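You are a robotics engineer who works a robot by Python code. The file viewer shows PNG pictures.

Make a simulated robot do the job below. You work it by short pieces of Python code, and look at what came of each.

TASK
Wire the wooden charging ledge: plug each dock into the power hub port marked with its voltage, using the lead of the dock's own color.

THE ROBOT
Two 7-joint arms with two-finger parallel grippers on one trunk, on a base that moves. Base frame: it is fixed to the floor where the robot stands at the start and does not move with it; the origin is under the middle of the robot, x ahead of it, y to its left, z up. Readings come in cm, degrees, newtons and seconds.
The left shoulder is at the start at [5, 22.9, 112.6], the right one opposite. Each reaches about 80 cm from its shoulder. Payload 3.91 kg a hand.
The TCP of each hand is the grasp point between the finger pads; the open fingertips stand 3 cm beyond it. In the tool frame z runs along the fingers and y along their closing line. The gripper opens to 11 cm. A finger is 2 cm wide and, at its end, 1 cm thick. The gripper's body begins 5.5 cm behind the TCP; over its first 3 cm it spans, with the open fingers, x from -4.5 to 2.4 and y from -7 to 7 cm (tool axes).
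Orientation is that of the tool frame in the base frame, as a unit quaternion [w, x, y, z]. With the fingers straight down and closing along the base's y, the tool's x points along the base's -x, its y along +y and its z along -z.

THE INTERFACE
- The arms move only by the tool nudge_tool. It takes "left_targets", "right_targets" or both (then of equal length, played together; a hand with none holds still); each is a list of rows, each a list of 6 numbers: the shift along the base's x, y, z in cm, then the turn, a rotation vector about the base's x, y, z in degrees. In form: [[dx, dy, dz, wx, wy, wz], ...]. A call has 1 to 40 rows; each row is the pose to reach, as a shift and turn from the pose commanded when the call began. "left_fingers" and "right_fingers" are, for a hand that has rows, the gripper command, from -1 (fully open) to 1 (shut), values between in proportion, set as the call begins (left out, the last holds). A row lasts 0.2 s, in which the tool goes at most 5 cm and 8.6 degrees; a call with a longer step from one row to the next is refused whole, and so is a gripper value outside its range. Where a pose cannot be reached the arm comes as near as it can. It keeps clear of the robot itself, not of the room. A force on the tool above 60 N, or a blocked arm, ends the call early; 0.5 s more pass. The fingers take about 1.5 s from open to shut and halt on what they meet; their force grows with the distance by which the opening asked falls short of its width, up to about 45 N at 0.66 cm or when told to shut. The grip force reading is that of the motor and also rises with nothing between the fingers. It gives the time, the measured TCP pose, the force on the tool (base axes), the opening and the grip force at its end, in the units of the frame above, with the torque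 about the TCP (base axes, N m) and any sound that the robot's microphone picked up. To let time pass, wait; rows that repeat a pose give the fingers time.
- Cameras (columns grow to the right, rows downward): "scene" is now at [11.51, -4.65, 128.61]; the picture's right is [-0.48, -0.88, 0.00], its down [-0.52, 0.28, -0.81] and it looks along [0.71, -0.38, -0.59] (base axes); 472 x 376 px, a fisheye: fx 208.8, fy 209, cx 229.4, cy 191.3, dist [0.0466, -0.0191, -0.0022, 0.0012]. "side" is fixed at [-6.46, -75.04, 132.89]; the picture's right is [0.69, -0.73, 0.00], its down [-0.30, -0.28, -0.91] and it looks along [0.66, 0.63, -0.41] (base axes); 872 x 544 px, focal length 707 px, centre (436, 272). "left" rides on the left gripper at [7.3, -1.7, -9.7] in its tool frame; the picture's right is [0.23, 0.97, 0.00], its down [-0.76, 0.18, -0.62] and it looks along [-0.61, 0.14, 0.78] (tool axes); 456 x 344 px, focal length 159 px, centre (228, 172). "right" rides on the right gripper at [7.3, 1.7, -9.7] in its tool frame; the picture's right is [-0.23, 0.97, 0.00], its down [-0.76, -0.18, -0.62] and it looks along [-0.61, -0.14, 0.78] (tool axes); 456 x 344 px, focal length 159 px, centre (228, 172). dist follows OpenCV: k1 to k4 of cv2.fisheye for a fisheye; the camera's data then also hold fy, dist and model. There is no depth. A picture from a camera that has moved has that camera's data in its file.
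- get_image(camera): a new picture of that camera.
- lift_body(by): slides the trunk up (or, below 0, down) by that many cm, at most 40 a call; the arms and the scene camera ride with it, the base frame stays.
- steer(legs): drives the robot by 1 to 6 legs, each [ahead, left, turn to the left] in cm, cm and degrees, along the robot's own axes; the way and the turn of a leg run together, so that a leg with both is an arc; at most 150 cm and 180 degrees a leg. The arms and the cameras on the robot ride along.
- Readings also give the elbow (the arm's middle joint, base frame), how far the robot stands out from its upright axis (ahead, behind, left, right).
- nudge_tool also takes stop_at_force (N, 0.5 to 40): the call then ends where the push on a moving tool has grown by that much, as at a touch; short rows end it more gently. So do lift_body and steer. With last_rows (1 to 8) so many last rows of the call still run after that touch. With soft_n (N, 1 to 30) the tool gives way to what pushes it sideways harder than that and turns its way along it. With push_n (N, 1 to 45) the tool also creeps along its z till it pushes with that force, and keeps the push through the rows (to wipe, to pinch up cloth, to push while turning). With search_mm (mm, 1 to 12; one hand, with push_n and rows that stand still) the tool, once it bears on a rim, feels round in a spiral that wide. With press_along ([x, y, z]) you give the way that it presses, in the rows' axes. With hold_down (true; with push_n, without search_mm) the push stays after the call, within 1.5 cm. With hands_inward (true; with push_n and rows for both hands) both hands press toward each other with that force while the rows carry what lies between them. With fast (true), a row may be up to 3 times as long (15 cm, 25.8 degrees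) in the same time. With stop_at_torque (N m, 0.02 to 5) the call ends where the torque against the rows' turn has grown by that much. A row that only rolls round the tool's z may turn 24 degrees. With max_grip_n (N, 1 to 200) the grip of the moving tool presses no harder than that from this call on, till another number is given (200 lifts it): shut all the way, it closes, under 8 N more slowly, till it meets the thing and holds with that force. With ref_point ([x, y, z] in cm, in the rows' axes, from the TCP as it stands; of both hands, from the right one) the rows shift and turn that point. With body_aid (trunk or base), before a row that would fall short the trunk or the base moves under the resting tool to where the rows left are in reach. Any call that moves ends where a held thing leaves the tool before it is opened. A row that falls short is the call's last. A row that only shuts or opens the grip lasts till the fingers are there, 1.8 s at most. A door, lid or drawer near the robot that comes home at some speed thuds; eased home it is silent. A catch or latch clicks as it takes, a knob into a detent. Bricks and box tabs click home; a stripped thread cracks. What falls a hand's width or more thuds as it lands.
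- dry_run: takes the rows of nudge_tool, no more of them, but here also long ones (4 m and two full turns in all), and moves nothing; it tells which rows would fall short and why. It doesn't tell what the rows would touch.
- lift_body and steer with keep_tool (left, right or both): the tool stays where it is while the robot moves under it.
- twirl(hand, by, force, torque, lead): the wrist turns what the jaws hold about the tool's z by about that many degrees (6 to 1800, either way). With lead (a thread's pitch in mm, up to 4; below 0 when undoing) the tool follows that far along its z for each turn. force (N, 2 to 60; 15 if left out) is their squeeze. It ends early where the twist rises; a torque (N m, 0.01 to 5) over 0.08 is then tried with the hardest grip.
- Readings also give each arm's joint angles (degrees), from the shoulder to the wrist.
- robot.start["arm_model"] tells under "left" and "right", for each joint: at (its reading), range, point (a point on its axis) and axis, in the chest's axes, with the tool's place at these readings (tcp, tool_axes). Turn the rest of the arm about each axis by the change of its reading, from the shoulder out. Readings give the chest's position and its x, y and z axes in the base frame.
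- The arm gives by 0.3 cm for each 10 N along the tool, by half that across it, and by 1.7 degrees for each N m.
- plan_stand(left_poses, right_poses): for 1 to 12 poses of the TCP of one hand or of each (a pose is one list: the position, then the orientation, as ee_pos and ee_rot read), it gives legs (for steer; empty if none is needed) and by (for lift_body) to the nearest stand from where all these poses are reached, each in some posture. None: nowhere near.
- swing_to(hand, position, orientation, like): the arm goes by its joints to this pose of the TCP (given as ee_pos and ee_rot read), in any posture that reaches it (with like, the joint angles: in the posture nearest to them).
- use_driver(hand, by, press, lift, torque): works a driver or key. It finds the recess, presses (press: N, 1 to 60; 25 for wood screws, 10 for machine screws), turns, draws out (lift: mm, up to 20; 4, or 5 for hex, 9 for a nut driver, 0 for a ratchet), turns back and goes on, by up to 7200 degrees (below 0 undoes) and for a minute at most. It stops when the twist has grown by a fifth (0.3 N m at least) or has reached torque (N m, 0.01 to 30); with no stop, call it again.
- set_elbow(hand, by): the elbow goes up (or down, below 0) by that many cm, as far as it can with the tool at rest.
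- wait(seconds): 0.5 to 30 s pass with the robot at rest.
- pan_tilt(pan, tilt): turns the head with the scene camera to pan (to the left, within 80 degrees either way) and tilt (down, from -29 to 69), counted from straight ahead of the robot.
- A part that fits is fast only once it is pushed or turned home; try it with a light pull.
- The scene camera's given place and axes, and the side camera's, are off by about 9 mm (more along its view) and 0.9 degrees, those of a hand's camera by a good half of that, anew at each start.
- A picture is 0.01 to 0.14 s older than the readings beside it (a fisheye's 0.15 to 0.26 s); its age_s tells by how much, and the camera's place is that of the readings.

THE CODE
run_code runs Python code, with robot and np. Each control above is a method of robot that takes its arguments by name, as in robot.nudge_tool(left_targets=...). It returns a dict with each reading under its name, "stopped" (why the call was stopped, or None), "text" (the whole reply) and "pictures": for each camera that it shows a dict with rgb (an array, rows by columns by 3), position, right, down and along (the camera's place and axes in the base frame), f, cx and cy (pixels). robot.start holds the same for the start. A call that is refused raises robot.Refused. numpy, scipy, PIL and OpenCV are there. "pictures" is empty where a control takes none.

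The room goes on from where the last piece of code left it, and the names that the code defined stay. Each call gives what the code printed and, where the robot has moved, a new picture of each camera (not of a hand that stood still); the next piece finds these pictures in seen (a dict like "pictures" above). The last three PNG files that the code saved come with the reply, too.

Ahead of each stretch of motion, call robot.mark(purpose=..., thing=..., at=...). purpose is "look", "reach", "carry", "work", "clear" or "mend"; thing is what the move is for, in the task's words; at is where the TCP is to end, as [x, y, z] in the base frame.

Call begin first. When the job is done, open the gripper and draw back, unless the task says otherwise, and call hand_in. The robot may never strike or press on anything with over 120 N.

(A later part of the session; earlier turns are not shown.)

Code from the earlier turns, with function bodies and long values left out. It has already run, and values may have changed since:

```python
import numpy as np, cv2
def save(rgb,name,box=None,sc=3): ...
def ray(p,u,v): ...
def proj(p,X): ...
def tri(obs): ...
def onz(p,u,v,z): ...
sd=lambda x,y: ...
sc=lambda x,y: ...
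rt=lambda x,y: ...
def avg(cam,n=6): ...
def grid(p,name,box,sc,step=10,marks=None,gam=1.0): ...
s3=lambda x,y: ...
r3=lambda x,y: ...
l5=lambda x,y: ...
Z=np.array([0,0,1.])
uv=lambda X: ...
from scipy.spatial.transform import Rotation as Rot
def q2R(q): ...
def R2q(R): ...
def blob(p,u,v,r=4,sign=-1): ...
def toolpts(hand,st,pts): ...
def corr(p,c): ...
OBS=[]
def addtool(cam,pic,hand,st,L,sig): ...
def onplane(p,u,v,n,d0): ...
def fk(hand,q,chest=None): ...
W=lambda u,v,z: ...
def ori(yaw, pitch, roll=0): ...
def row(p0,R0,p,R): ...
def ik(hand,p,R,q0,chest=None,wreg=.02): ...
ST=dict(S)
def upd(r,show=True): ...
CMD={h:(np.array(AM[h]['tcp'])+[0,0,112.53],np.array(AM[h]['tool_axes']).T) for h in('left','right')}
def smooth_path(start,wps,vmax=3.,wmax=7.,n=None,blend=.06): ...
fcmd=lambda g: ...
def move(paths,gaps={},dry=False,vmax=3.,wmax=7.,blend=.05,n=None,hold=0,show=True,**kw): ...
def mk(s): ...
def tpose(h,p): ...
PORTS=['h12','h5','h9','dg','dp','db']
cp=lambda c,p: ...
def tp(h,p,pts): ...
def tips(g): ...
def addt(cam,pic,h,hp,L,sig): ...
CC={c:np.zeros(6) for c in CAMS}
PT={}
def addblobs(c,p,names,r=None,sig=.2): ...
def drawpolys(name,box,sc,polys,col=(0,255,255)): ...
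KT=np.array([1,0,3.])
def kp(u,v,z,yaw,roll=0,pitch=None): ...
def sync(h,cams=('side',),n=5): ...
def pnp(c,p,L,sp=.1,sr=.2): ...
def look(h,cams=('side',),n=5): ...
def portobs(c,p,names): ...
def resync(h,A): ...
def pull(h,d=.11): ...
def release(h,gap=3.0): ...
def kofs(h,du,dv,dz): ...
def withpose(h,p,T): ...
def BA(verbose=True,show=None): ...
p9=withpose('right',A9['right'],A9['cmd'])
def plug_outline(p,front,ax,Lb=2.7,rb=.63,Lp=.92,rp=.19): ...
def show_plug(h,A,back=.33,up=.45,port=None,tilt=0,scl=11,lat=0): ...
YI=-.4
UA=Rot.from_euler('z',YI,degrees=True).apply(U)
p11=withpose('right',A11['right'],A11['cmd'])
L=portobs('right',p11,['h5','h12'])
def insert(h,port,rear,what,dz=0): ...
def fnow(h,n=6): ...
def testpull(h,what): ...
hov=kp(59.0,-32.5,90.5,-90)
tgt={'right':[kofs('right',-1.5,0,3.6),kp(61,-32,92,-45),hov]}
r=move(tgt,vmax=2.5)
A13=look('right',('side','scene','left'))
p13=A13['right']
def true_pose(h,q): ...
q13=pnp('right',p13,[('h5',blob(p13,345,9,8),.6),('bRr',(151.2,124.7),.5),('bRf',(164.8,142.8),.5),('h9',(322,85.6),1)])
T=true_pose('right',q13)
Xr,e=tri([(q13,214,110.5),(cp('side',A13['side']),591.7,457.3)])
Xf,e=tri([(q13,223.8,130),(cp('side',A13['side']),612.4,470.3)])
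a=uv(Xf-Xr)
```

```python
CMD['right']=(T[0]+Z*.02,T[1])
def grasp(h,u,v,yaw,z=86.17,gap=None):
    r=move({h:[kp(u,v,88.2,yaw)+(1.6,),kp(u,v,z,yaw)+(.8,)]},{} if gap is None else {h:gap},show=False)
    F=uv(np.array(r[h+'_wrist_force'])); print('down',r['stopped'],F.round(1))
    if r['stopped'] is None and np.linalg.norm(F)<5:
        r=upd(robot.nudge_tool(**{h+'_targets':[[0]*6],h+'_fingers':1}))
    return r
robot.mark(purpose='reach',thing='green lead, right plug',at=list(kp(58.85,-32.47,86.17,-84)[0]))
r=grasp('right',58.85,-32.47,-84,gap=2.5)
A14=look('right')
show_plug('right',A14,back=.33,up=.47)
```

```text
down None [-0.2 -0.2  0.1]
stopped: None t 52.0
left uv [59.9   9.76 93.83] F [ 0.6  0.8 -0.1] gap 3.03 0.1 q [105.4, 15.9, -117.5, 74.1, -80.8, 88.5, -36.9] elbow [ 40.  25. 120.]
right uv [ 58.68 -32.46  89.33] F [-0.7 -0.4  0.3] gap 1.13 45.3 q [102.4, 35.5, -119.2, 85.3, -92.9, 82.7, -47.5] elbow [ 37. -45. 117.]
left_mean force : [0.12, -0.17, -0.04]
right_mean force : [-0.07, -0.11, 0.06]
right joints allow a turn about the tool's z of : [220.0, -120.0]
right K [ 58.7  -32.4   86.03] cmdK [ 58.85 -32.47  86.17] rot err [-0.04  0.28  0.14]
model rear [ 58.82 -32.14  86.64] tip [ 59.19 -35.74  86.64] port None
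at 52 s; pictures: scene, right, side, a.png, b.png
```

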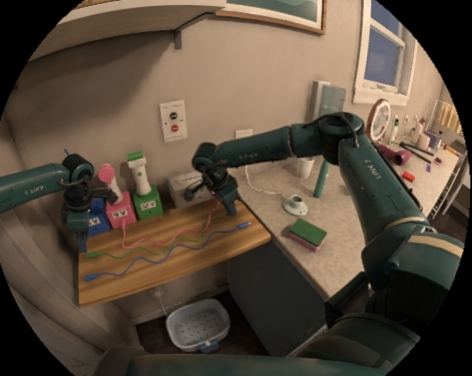

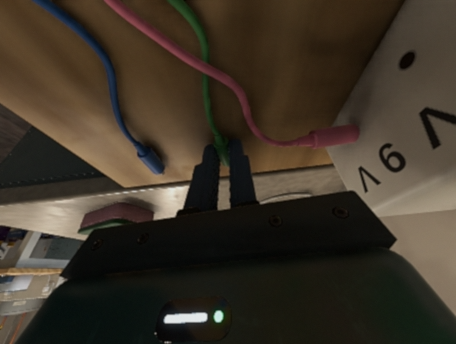

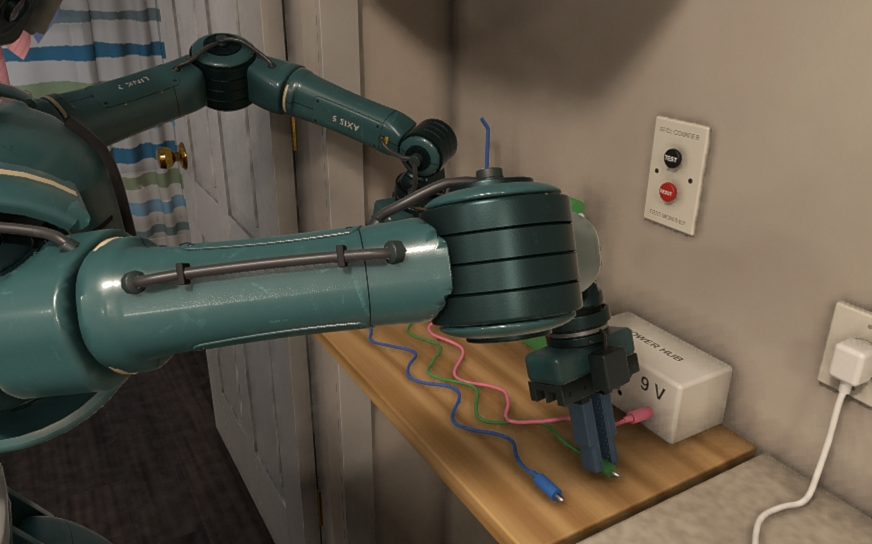

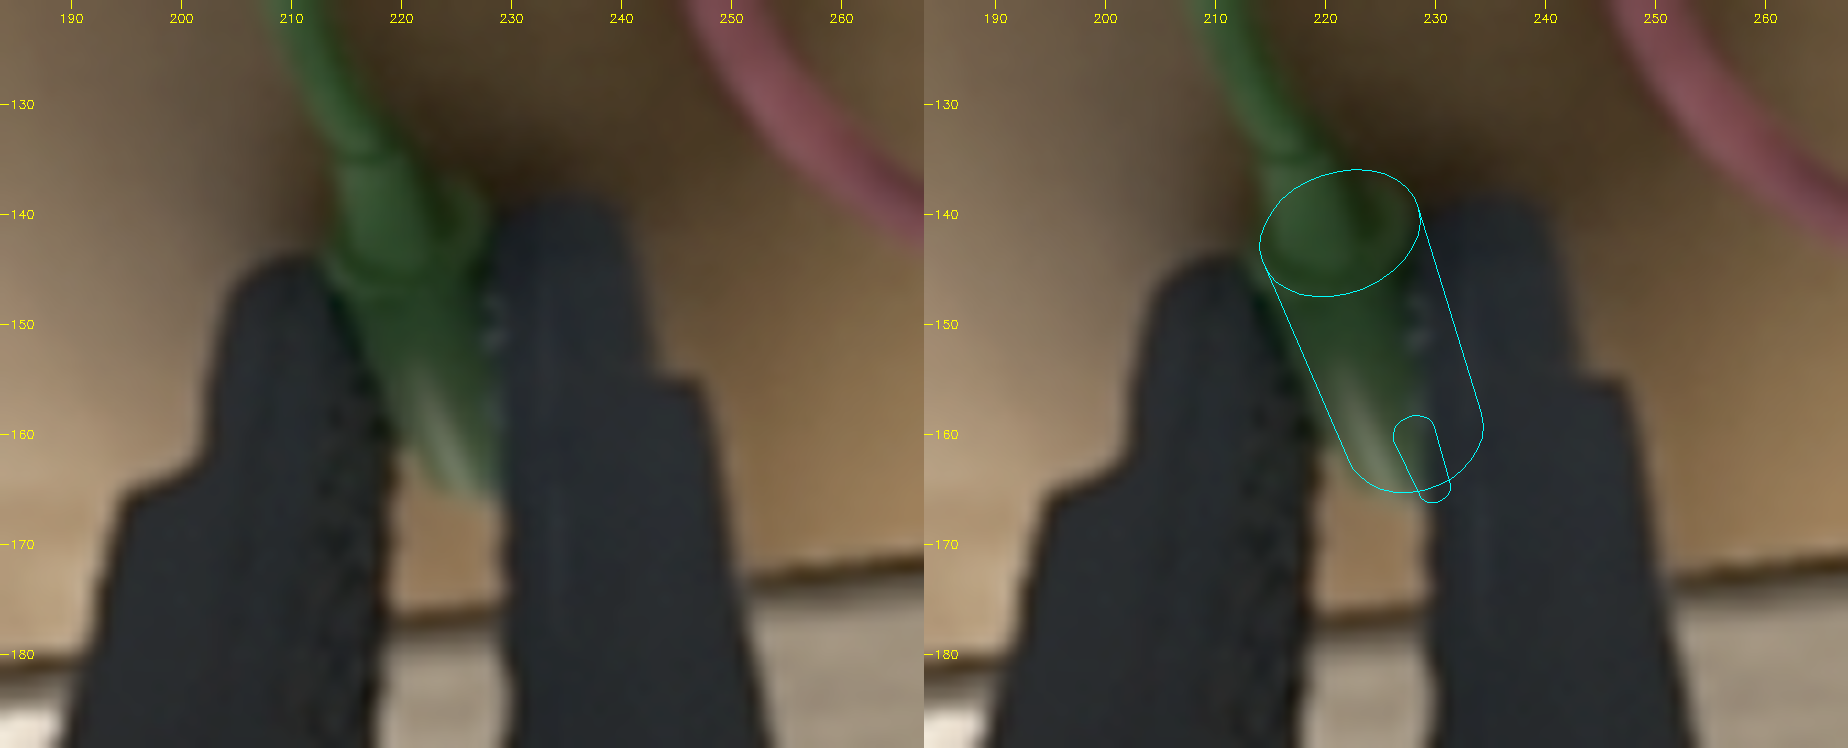

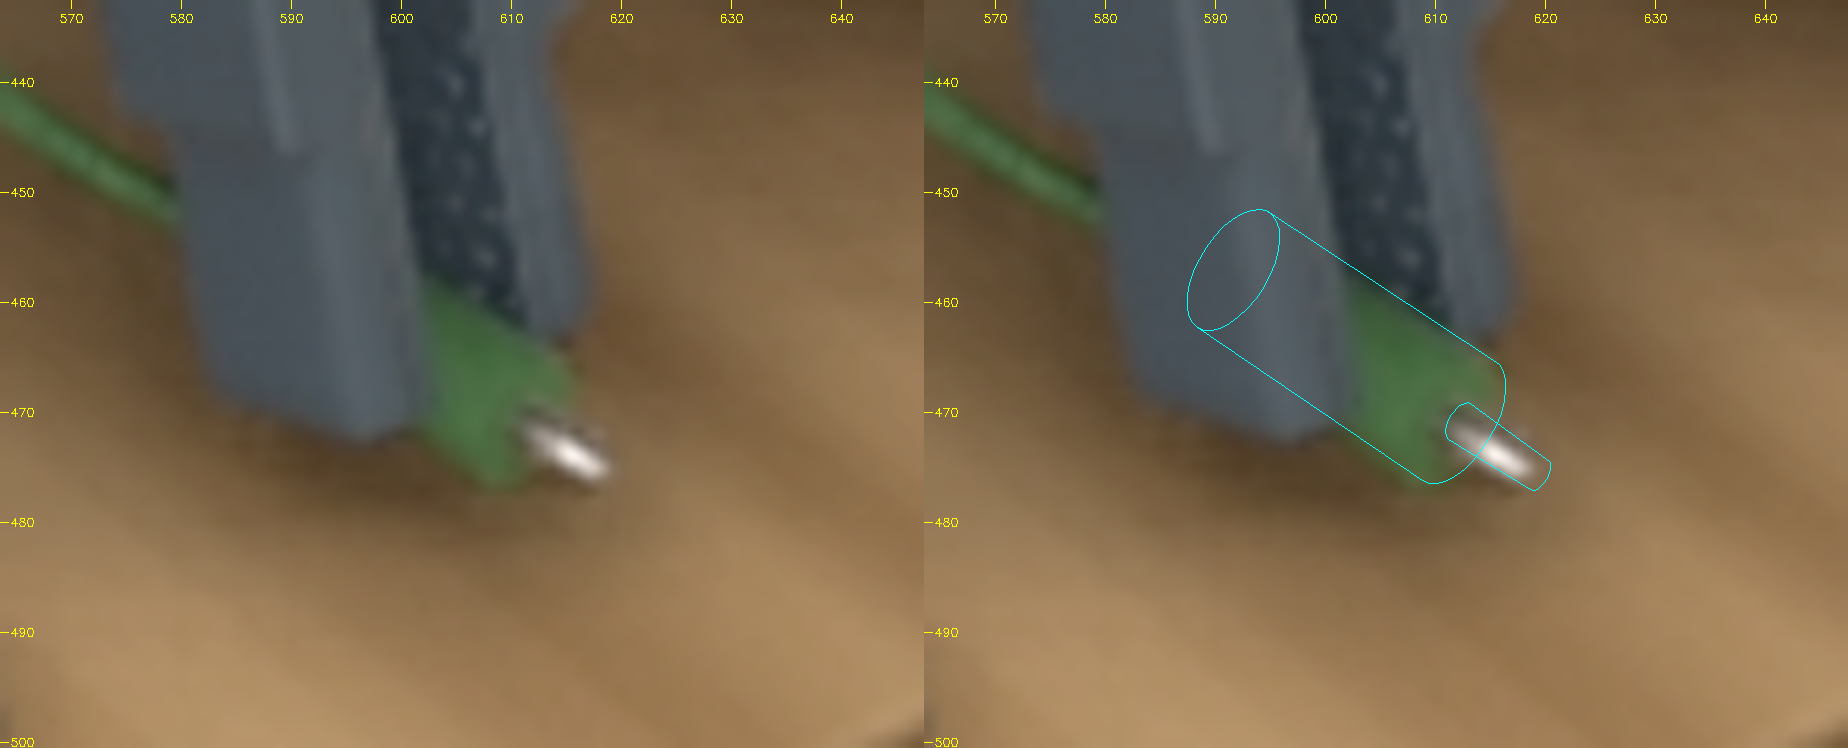

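```python
end=kp(64.05,-21.95,87.95,YI)
robot.mark(purpose='carry',thing='green lead, plug for the hub 12 V port',at=list(end[0]))
tgt={'right':[kp(57.6,-32.5,90,-75),kp(58,-29,93,-35),kp(61.3,-22.3,91.5,-3),kp(63,-21.95,88.5,YI),end]}
move(tgt,dry=True)
r=move(tgt,vmax=2.,blend=.04)
A15=look('right',('side','scene'))
show_plug('right',A15,back=.33,up=.47,port='h12')
p15=withpose('right',A15['right'],A15['cmd']); L=portobs('right',p15,['h5','dg'])
grid(A15['scene'],'c.png',(70,170,280,310),7,10,gam=.8)
```

```text
16 every row is in reach
stopped: None t 55.8
left uv [59.9   9.76 93.83] F [-0.4  0.7 -0.5] gap 3.03 0.2 q [105.3, 15.9, -117.6, 74.1, -80.8, 88.4, -36.8] elbow [ 40.  25. 120.]
right uv [ 64.01 -21.96  91.12] F [-0.6  0.2 -0.4] gap 1.13 44.4 q [101.5, 32.4, -114.0, 86.8, -96.4, 61.5, -122.2] elbow [ 37. -43. 117.]
right joints allow a turn about the tool's z of : [300.0, -50.0]
right K [ 63.89 -22.03  87.82] cmdK [ 64.05 -21.95  87.95] rot err [-0.11  0.11  0.17]
model rear [ 63.72 -21.95  88.42] tip [ 67.34 -21.97  88.42] port [ 67.96 -22.    88.4 ]
right h5 [192.01 177.59] [1.03 2.2 ]
right dg [352.75 147.15] [0.07 2.16]
at 56 s; pictures: scene, right, side, a.png, b.png, c.png
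```

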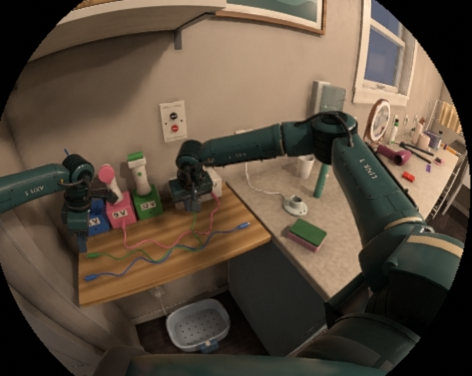

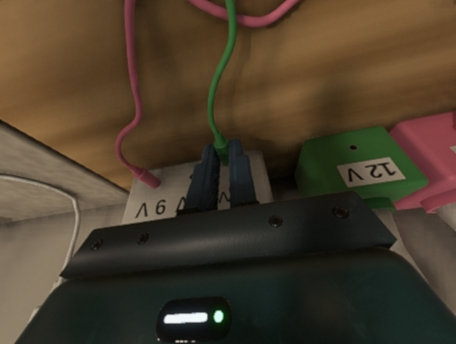

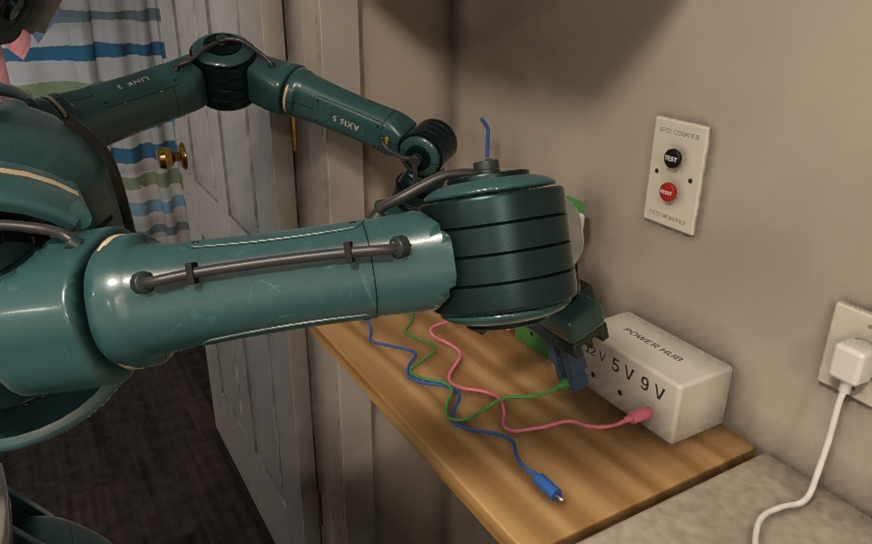

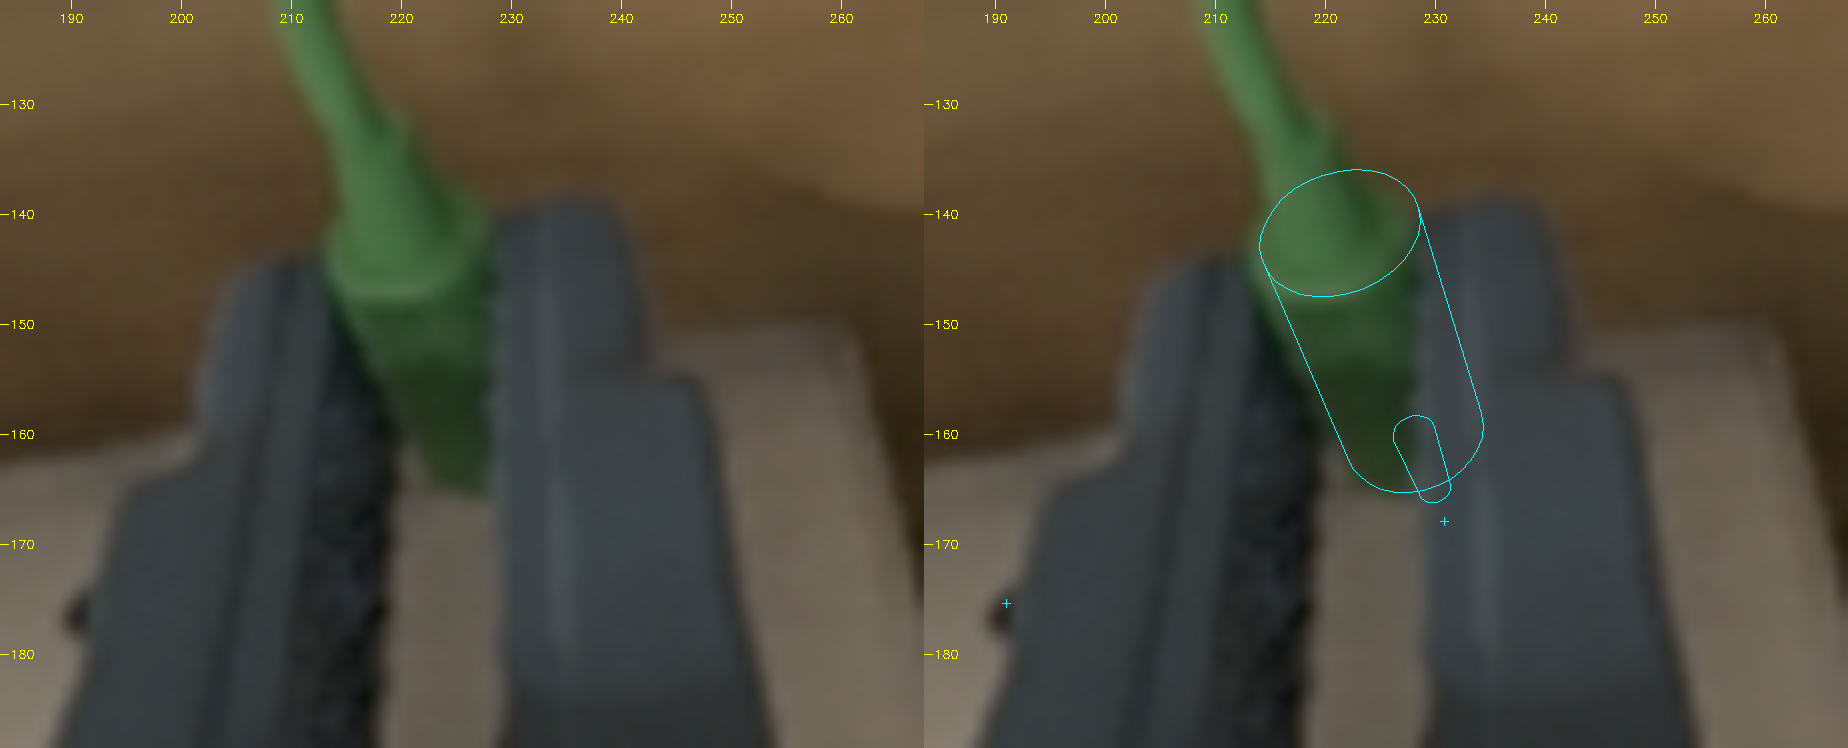

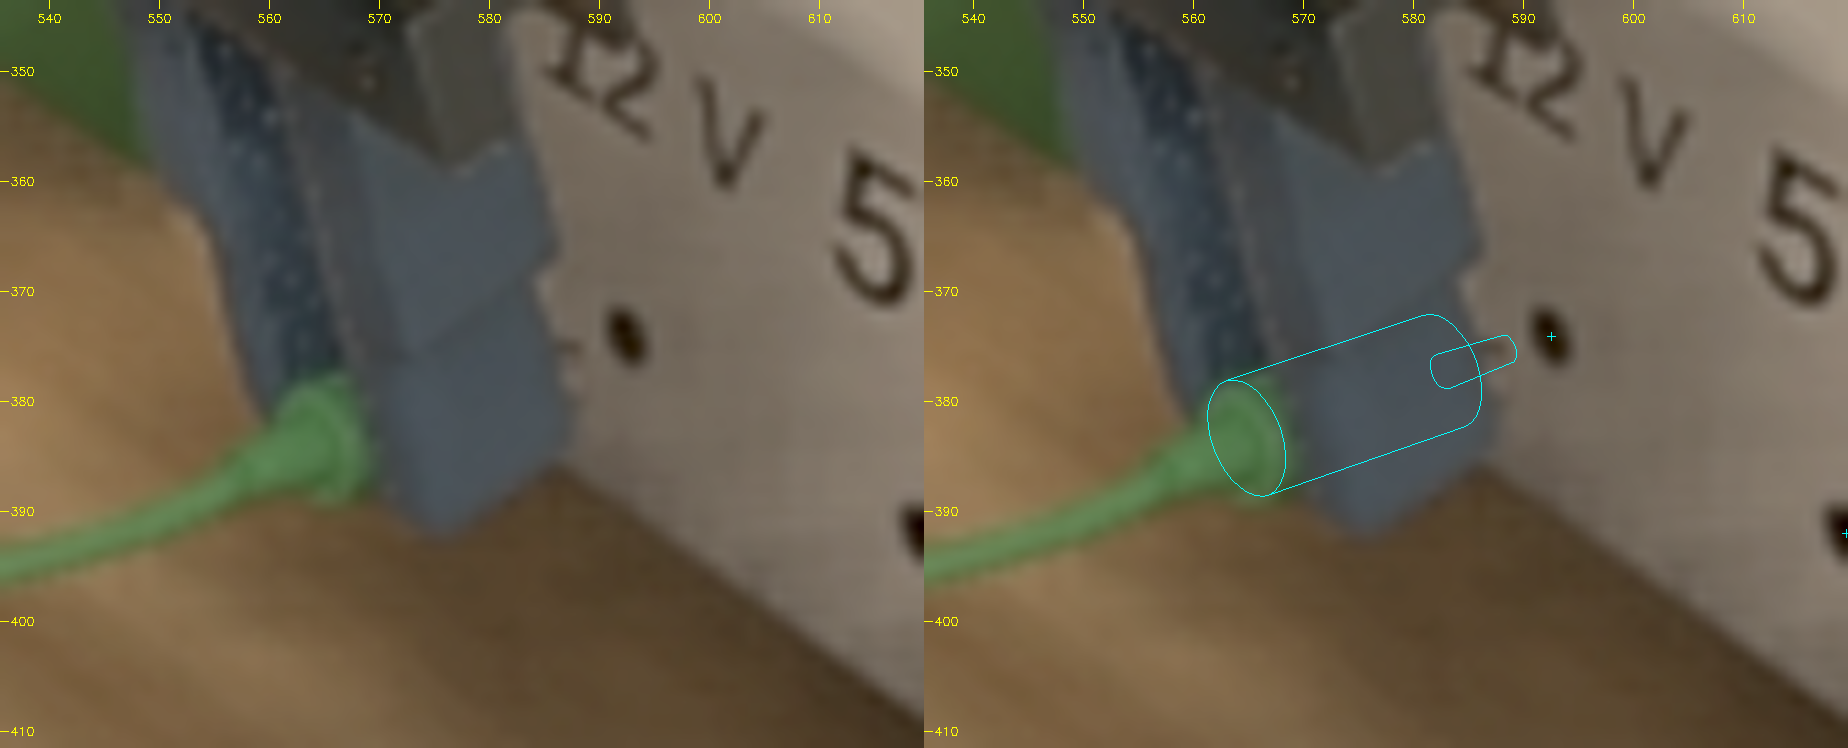

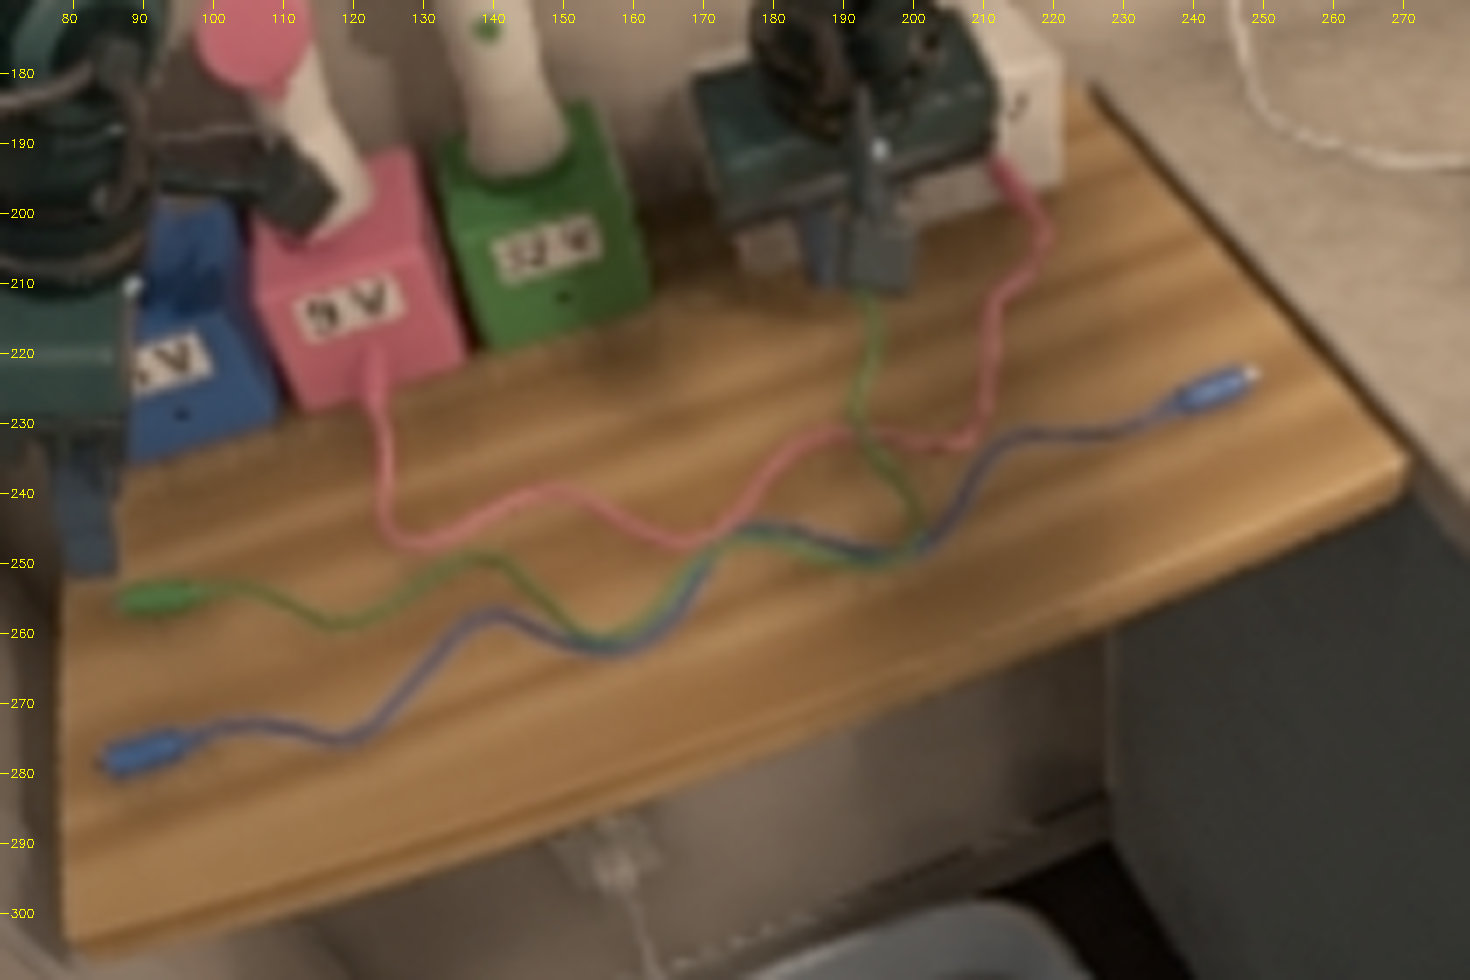

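```python
L=[('h5',(191.3,177.0),.6),L[1]]
q15=pnp('right',p15,L)
X,e=tri([(q15,220.4,142.4),(cp('side',A15['side']),564.2,384.2)]); print(uv(X).round(2),e)
r,A16=insert('right','h12',X,'green lead into the hub 12 V port')
def testpull(h,what):
    F=uv(np.array(ST[h+'_wrist_force'])); d=float(np.clip((3.2-F[0])/28,.15,.33)); print('F before',F.round(1),'d',round(d,2))
    robot.mark(purpose='work',thing=what+', light test pull',at=list(CMD[h][0]-UA*d))
    return pull(h,d)
show_plug('right',A16,back=.32,up=.45,port='h12')
if r.get('heard') and 'snap' in str(r['heard']): r=testpull('right','green plug in the hub')
```

```text
before [-0.5 -2.7 -0.2 -7.2] after [-0.1 -0.1 -0.  -0.3] x [-0.02 -0.13 -0.02  0.15 -0.01 -0.1 ]
[ 63.59 -22.01  88.38] [array([-0., -0.]), array([ 0.1, -0. ])]
to mouth [0.8  0.04 0.02]
F [0.4 0.3 0.9]
stopped: stopped in row 4 (right hand): it sank and bears again, or is held from two sides; the commanded pose is now the measured one t 60.9
left uv [59.89  9.77 93.86] F [-0.4 -0.5 -0.9] gap 3.03 0.0 q [105.3, 15.9, -117.6, 74.1, -80.8, 88.4, -36.8] elbow [ 40.  25. 120.]
right uv [ 65.93 -21.94  91.31] F [-3.4  0.2  1.9] gap 1.13 45.5 q [99.5, 28.0, -111.7, 76.1, -89.5, 65.8, -130.6] elbow [ 39. -41. 117.]
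left_mean force : [0.12, 0.01, -0.14]
right_mean force : [-7.27, 1.75, 1.08]
right joints allow a turn about the tool's z of : [300.0, -40.0]
the right tool went since the first touch : [0.81, -0.18, 0.16]
heard : snap
stopped in row 4 (right hand) : it sank and bears again, or is held from two sides; the commanded pose is now the measured one
right K [ 65.7  -21.96  87.96] cmdK [ 64.85 -21.91  87.97] rot err [ 0.69  4.84 -0.24]
model rear [ 65.44 -21.96  88.53] tip [ 69.05 -22.    88.23] port [ 67.96 -22.    88.4 ]
F before [-3.4  0.2  1.9] d 0.23
pull: mean F [ 2.2 -0.8  1.6] end F [ 2.1 -2.   2.5] pos [ 65.91 -21.93  91.29] heard None None
at 62 s; pictures: scene, right, side, a.png, b.png
```

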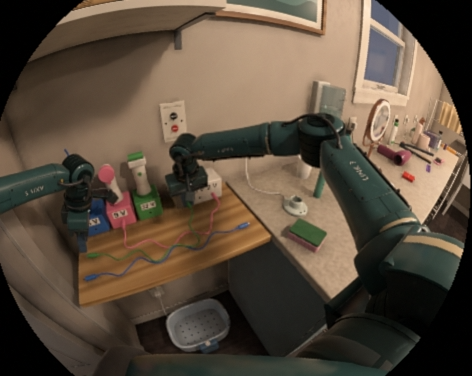

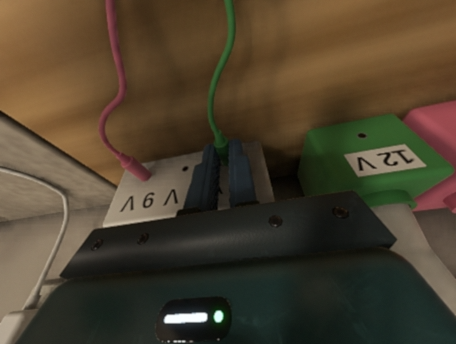

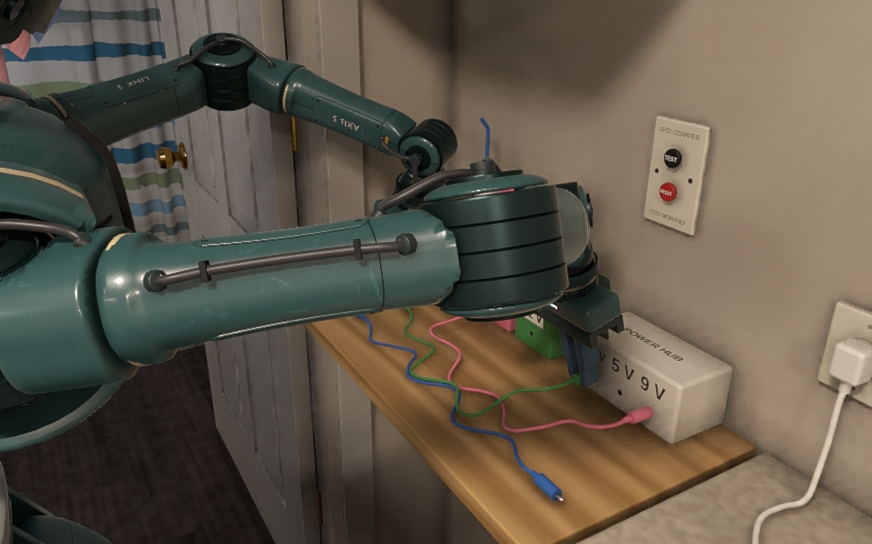

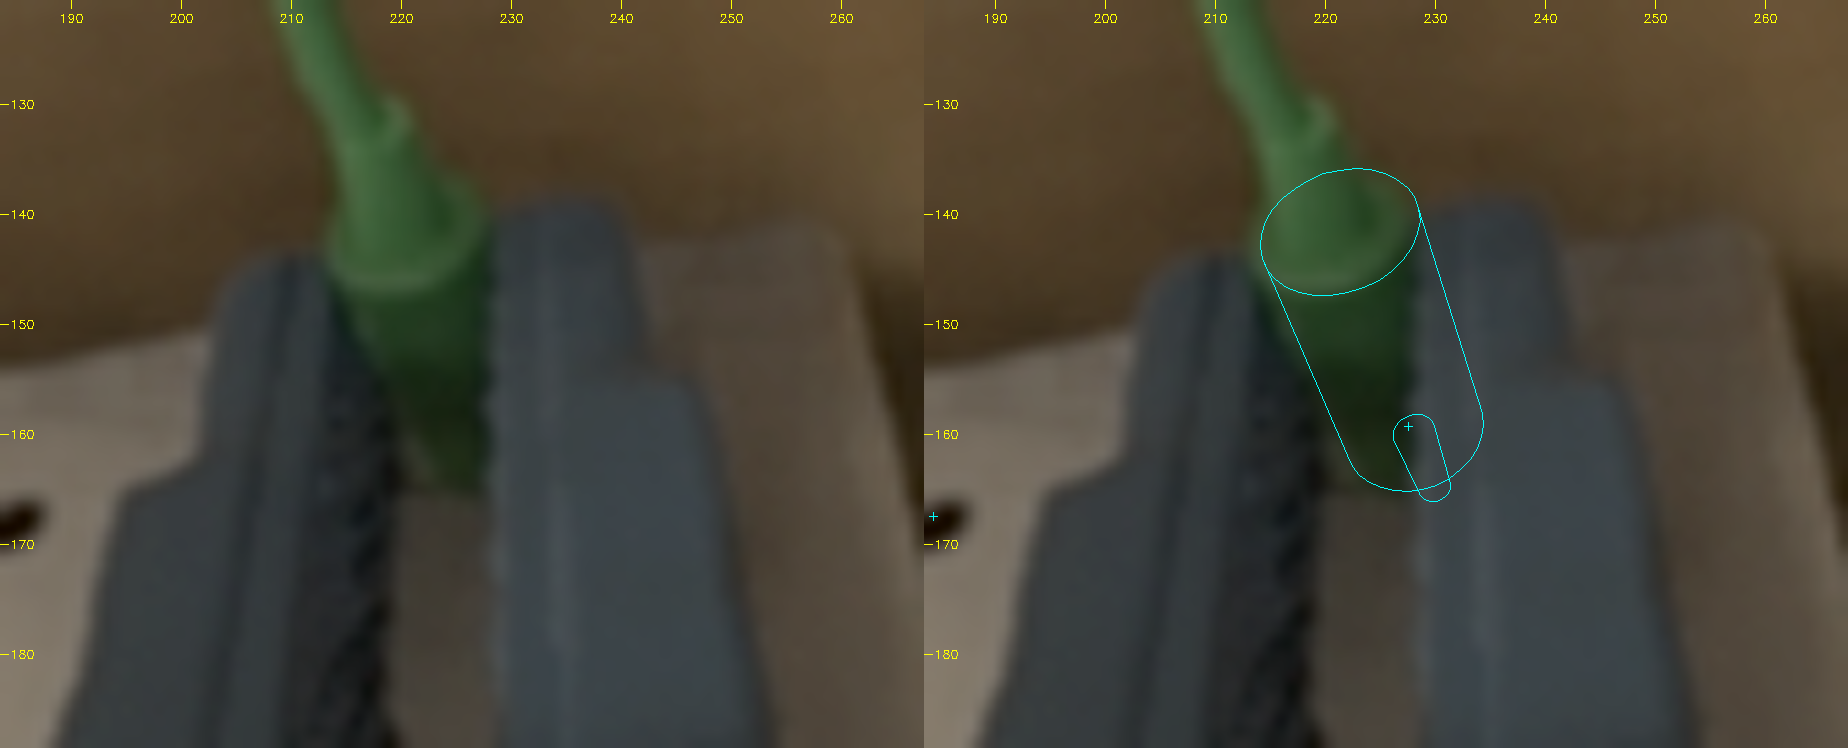

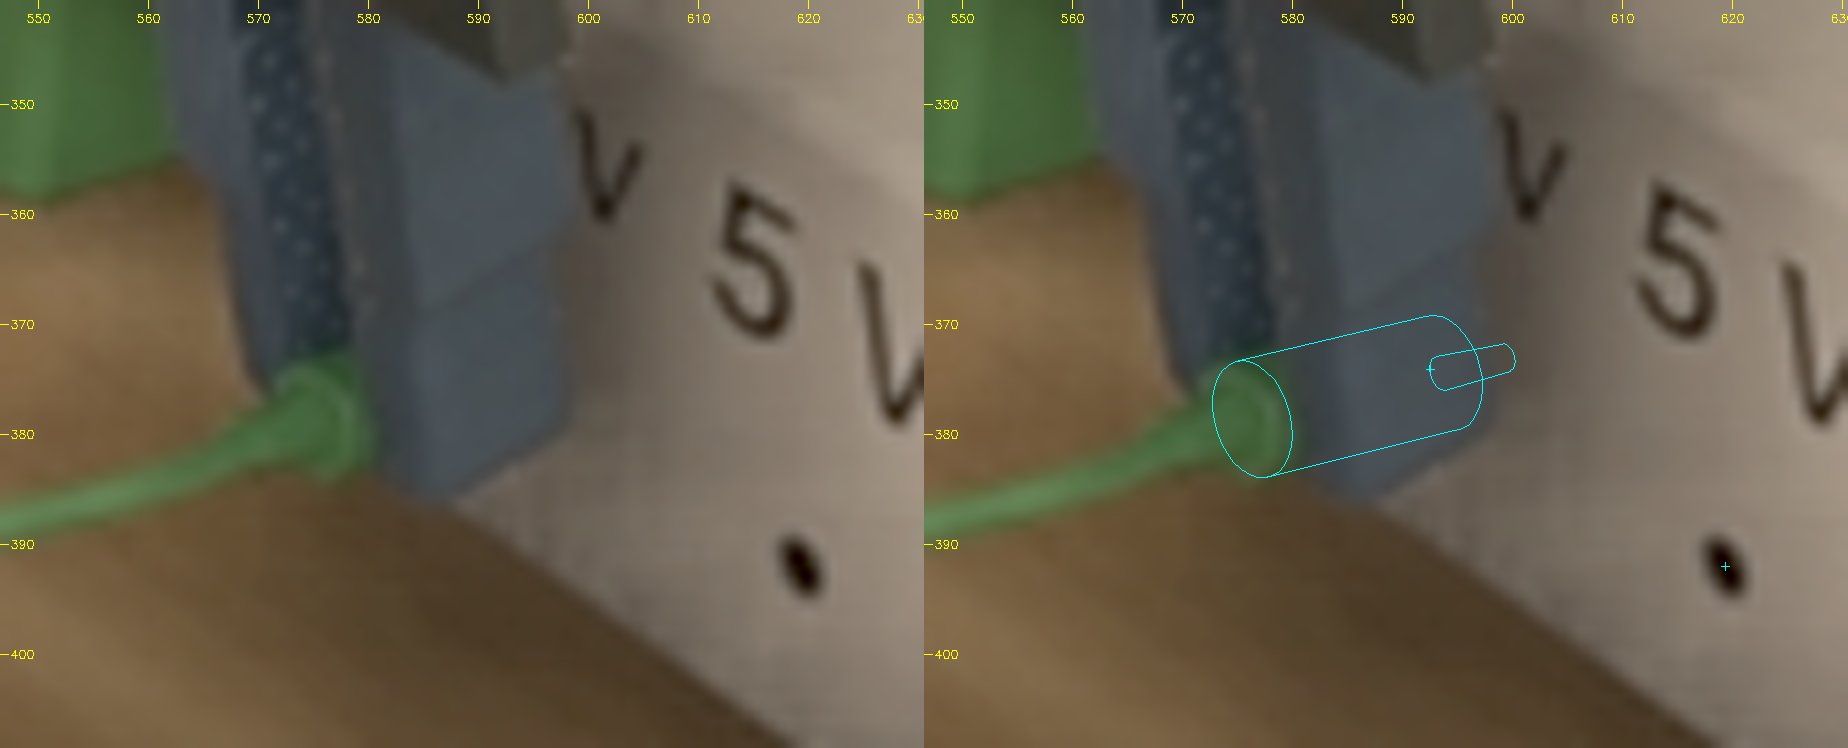

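```python
hov=kp(52.1,-32.4,90.3,-90)
robot.mark(purpose='clear',thing='green plug in the hub',at=list(kofs('right',-1.5,0,3.8)[0]))
r=release('right'); print(r['right_finger_gap'],r.get('heard'),r['stopped'])
robot.mark(purpose='reach',thing='blue lead, right plug',at=list(kp(52,-32.4,86.2,-90)[0]))
tgt={'right':[kofs('right',-1.5,0,3.6),kp(58,-27,92,-42),hov]}
move(tgt,dry=True)
r=move(tgt,vmax=2.5)
A17=look('right',('side','scene','left'))
p17=A17['right']
grid(p17,'a.png',(150,0,456,190),5,10,gam=.7,marks=[proj(cp('right',p17),X) for X in [PT[k] for k in PORTS+['bRr','bRf']]])
grid(A17['side'],'b.png',(490,350,700,520),7,10,gam=.8,marks=[proj(cp('side',A17['side']),PT[k]) for k in PORTS+['bRr','bRf']])
```

```text
3.01 None None
17 every row is in reach
stopped: None t 66.7
left uv [59.9   9.75 93.83] F [ 0.3 -0.4 -0.8] gap 3.03 0.1 q [105.3, 15.9, -117.6, 74.1, -80.9, 88.4, -36.8] elbow [ 40.  25. 120.]
right uv [ 52.21 -32.32  93.43] F [ 0.2 -0.8 -0.2] gap 3.01 0.0 q [110.4, 43.0, -119.8, 102.5, -90.0, 88.4, -34.1] elbow [ 34. -48. 120.]
right joints allow a turn about the tool's z of : [200.0, -130.0]
right K [ 52.14 -32.33  90.13] cmdK [ 52.1 -32.4  90.3] rot err [ 0.   -0.24 -0.04]
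at 67 s; pictures: scene, right, side, a.png, b.png
```

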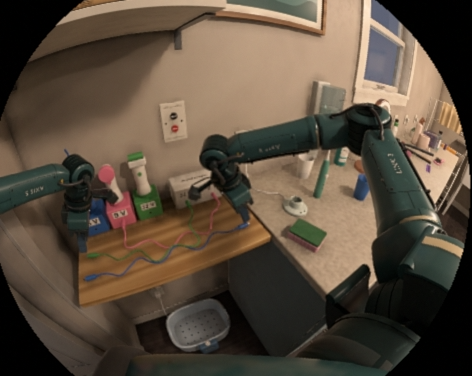

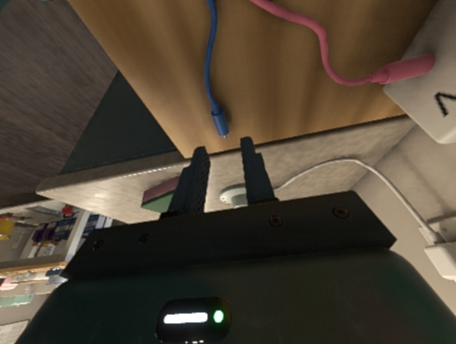

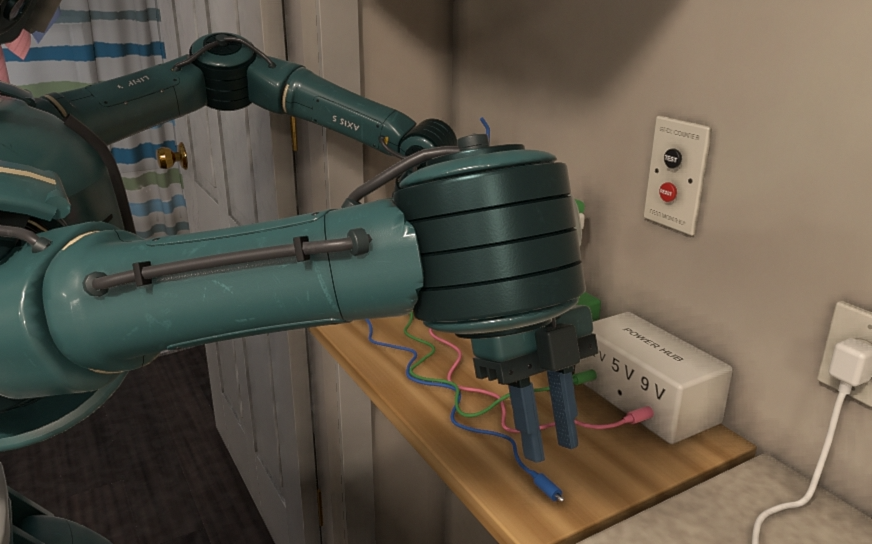

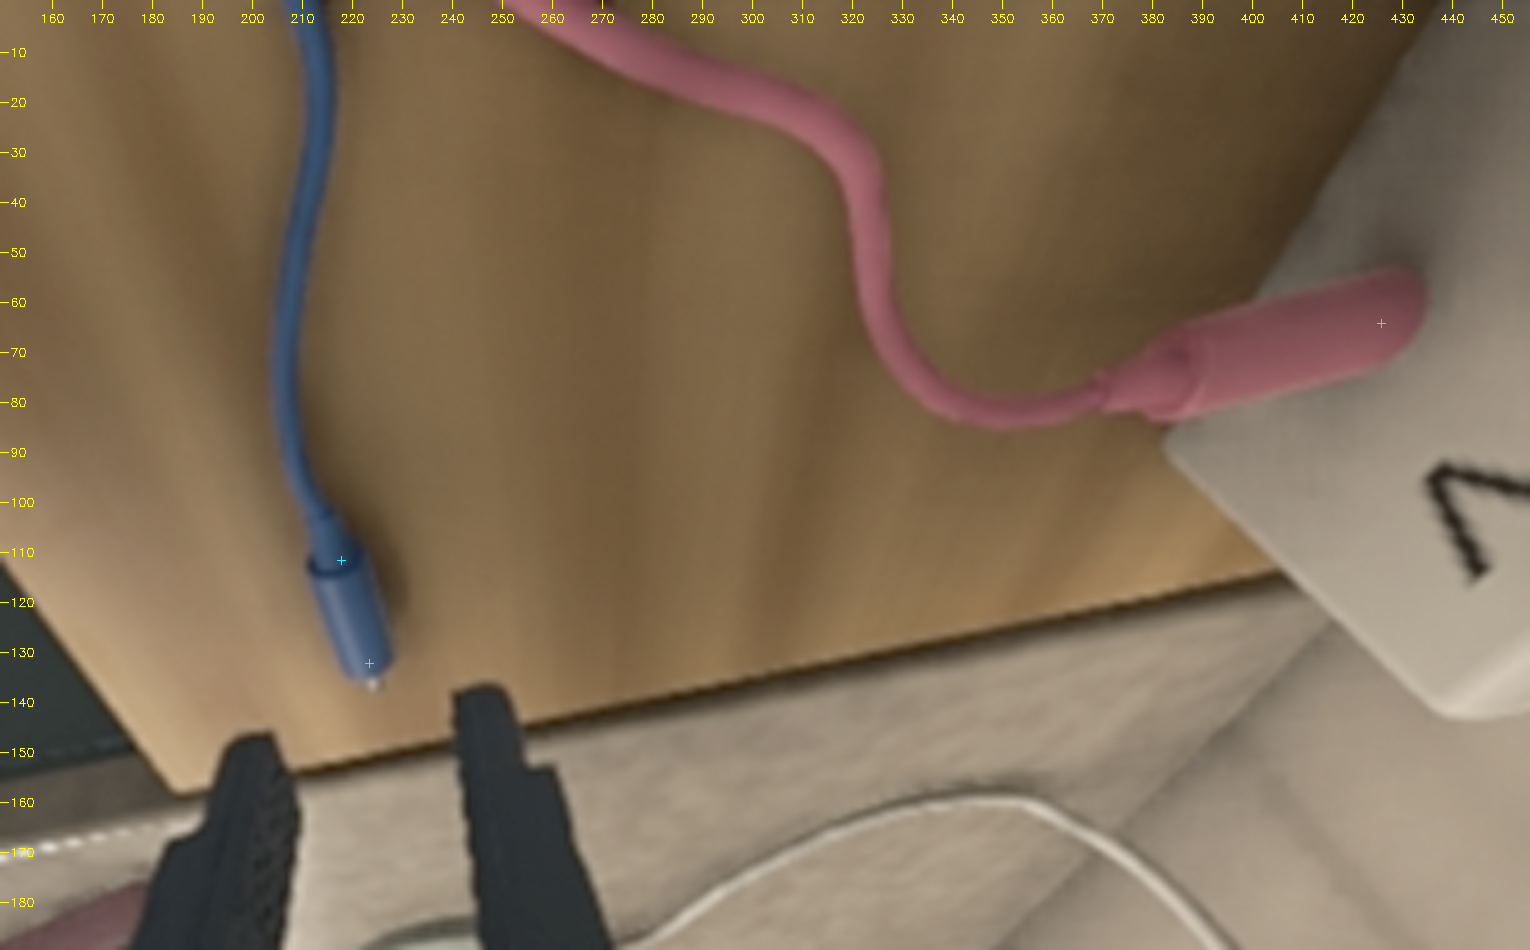

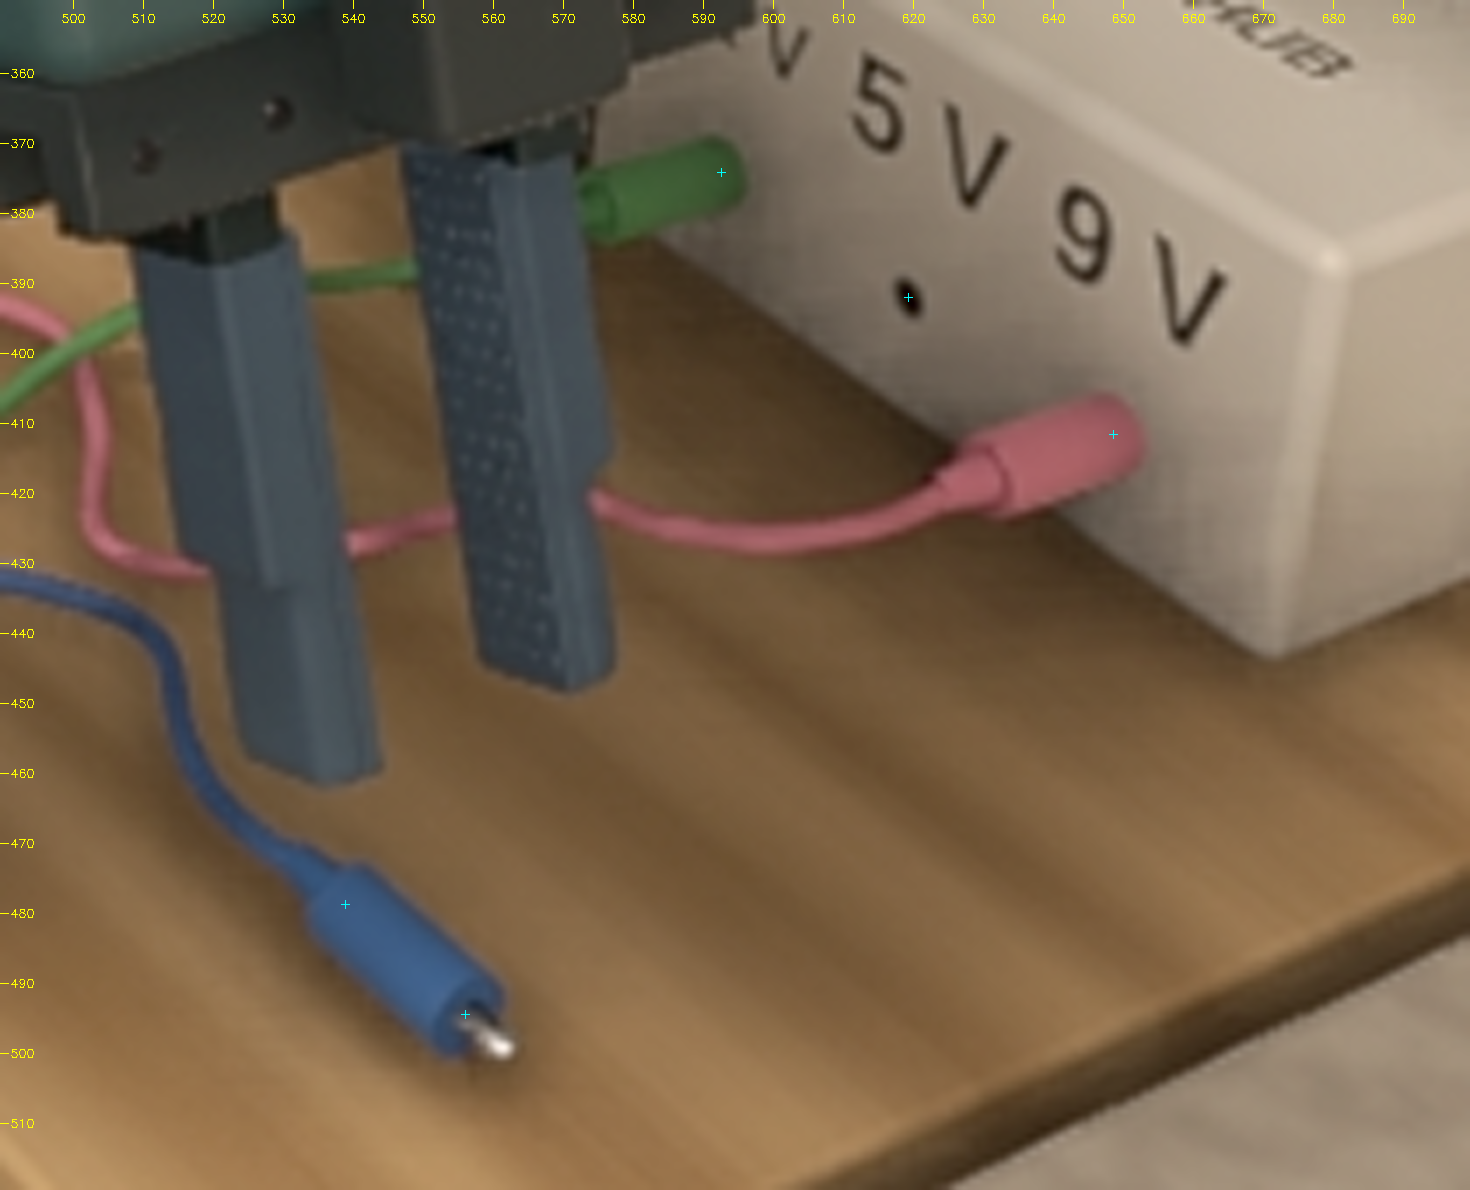

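```python
q17=pnp('right',p17,[('bRr',(216.7,111.3),.5),('bRf',(223,131.8),.5),('h9',(426.5,63.5),1)])
T=true_pose('right',q17); print('true K',uv(T[0]+T[1]@KT).round(2),np.round(row(*CMD['right'],*T),2))
CMD['right']=(T[0]-W(.08,0,.02),T[1])
r=grasp('right',52.02,-32.38,-90.5)
A18=look('right')
show_plug('right',A18,back=.33,up=.47)
```

```text
before [ 2.1  0.6  0.9  1.  -0.7  0.6] after [ 0.8 -0.2 -0.3  0.4 -0.4 -0.2] x [ 0.06  0.    0.06 -0.05  0.02  0.  ]
true K [ 52.19 -32.4   90.11] [ 0.07 -0.02 -0.19 -0.05 -0.23 -0.03]
down None [ 0.3 -0.4  0. ]
stopped: None t 68.9
left uv [59.9   9.76 93.84] F [-0.1 -0.5 -0.3] gap 3.03 0.1 q [105.3, 15.9, -117.6, 74.1, -80.9, 88.4, -36.8] elbow [ 40.  25. 120.]
right uv [ 52.16 -32.4   89.58] F [-0.4  0.2  1.1] gap 1.1 45.1 q [105.8, 42.2, -120.9, 101.5, -92.9, 84.8, -32.5] elbow [ 34. -48. 118.]
left_mean force : [0.15, 0.35, 0.49]
right_mean force : [0.26, -0.08, 0.58]
right joints allow a turn about the tool's z of : [200.0, -140.0]
right K [ 52.07 -32.34  86.45] cmdK [ 52.02 -32.38  86.17] rot err [0.33 0.15 0.04]
model rear [ 52.02 -32.05  86.64] tip [ 51.99 -35.67  86.64] port None
at 69 s; pictures: scene, right, side, a.png, b.png
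```

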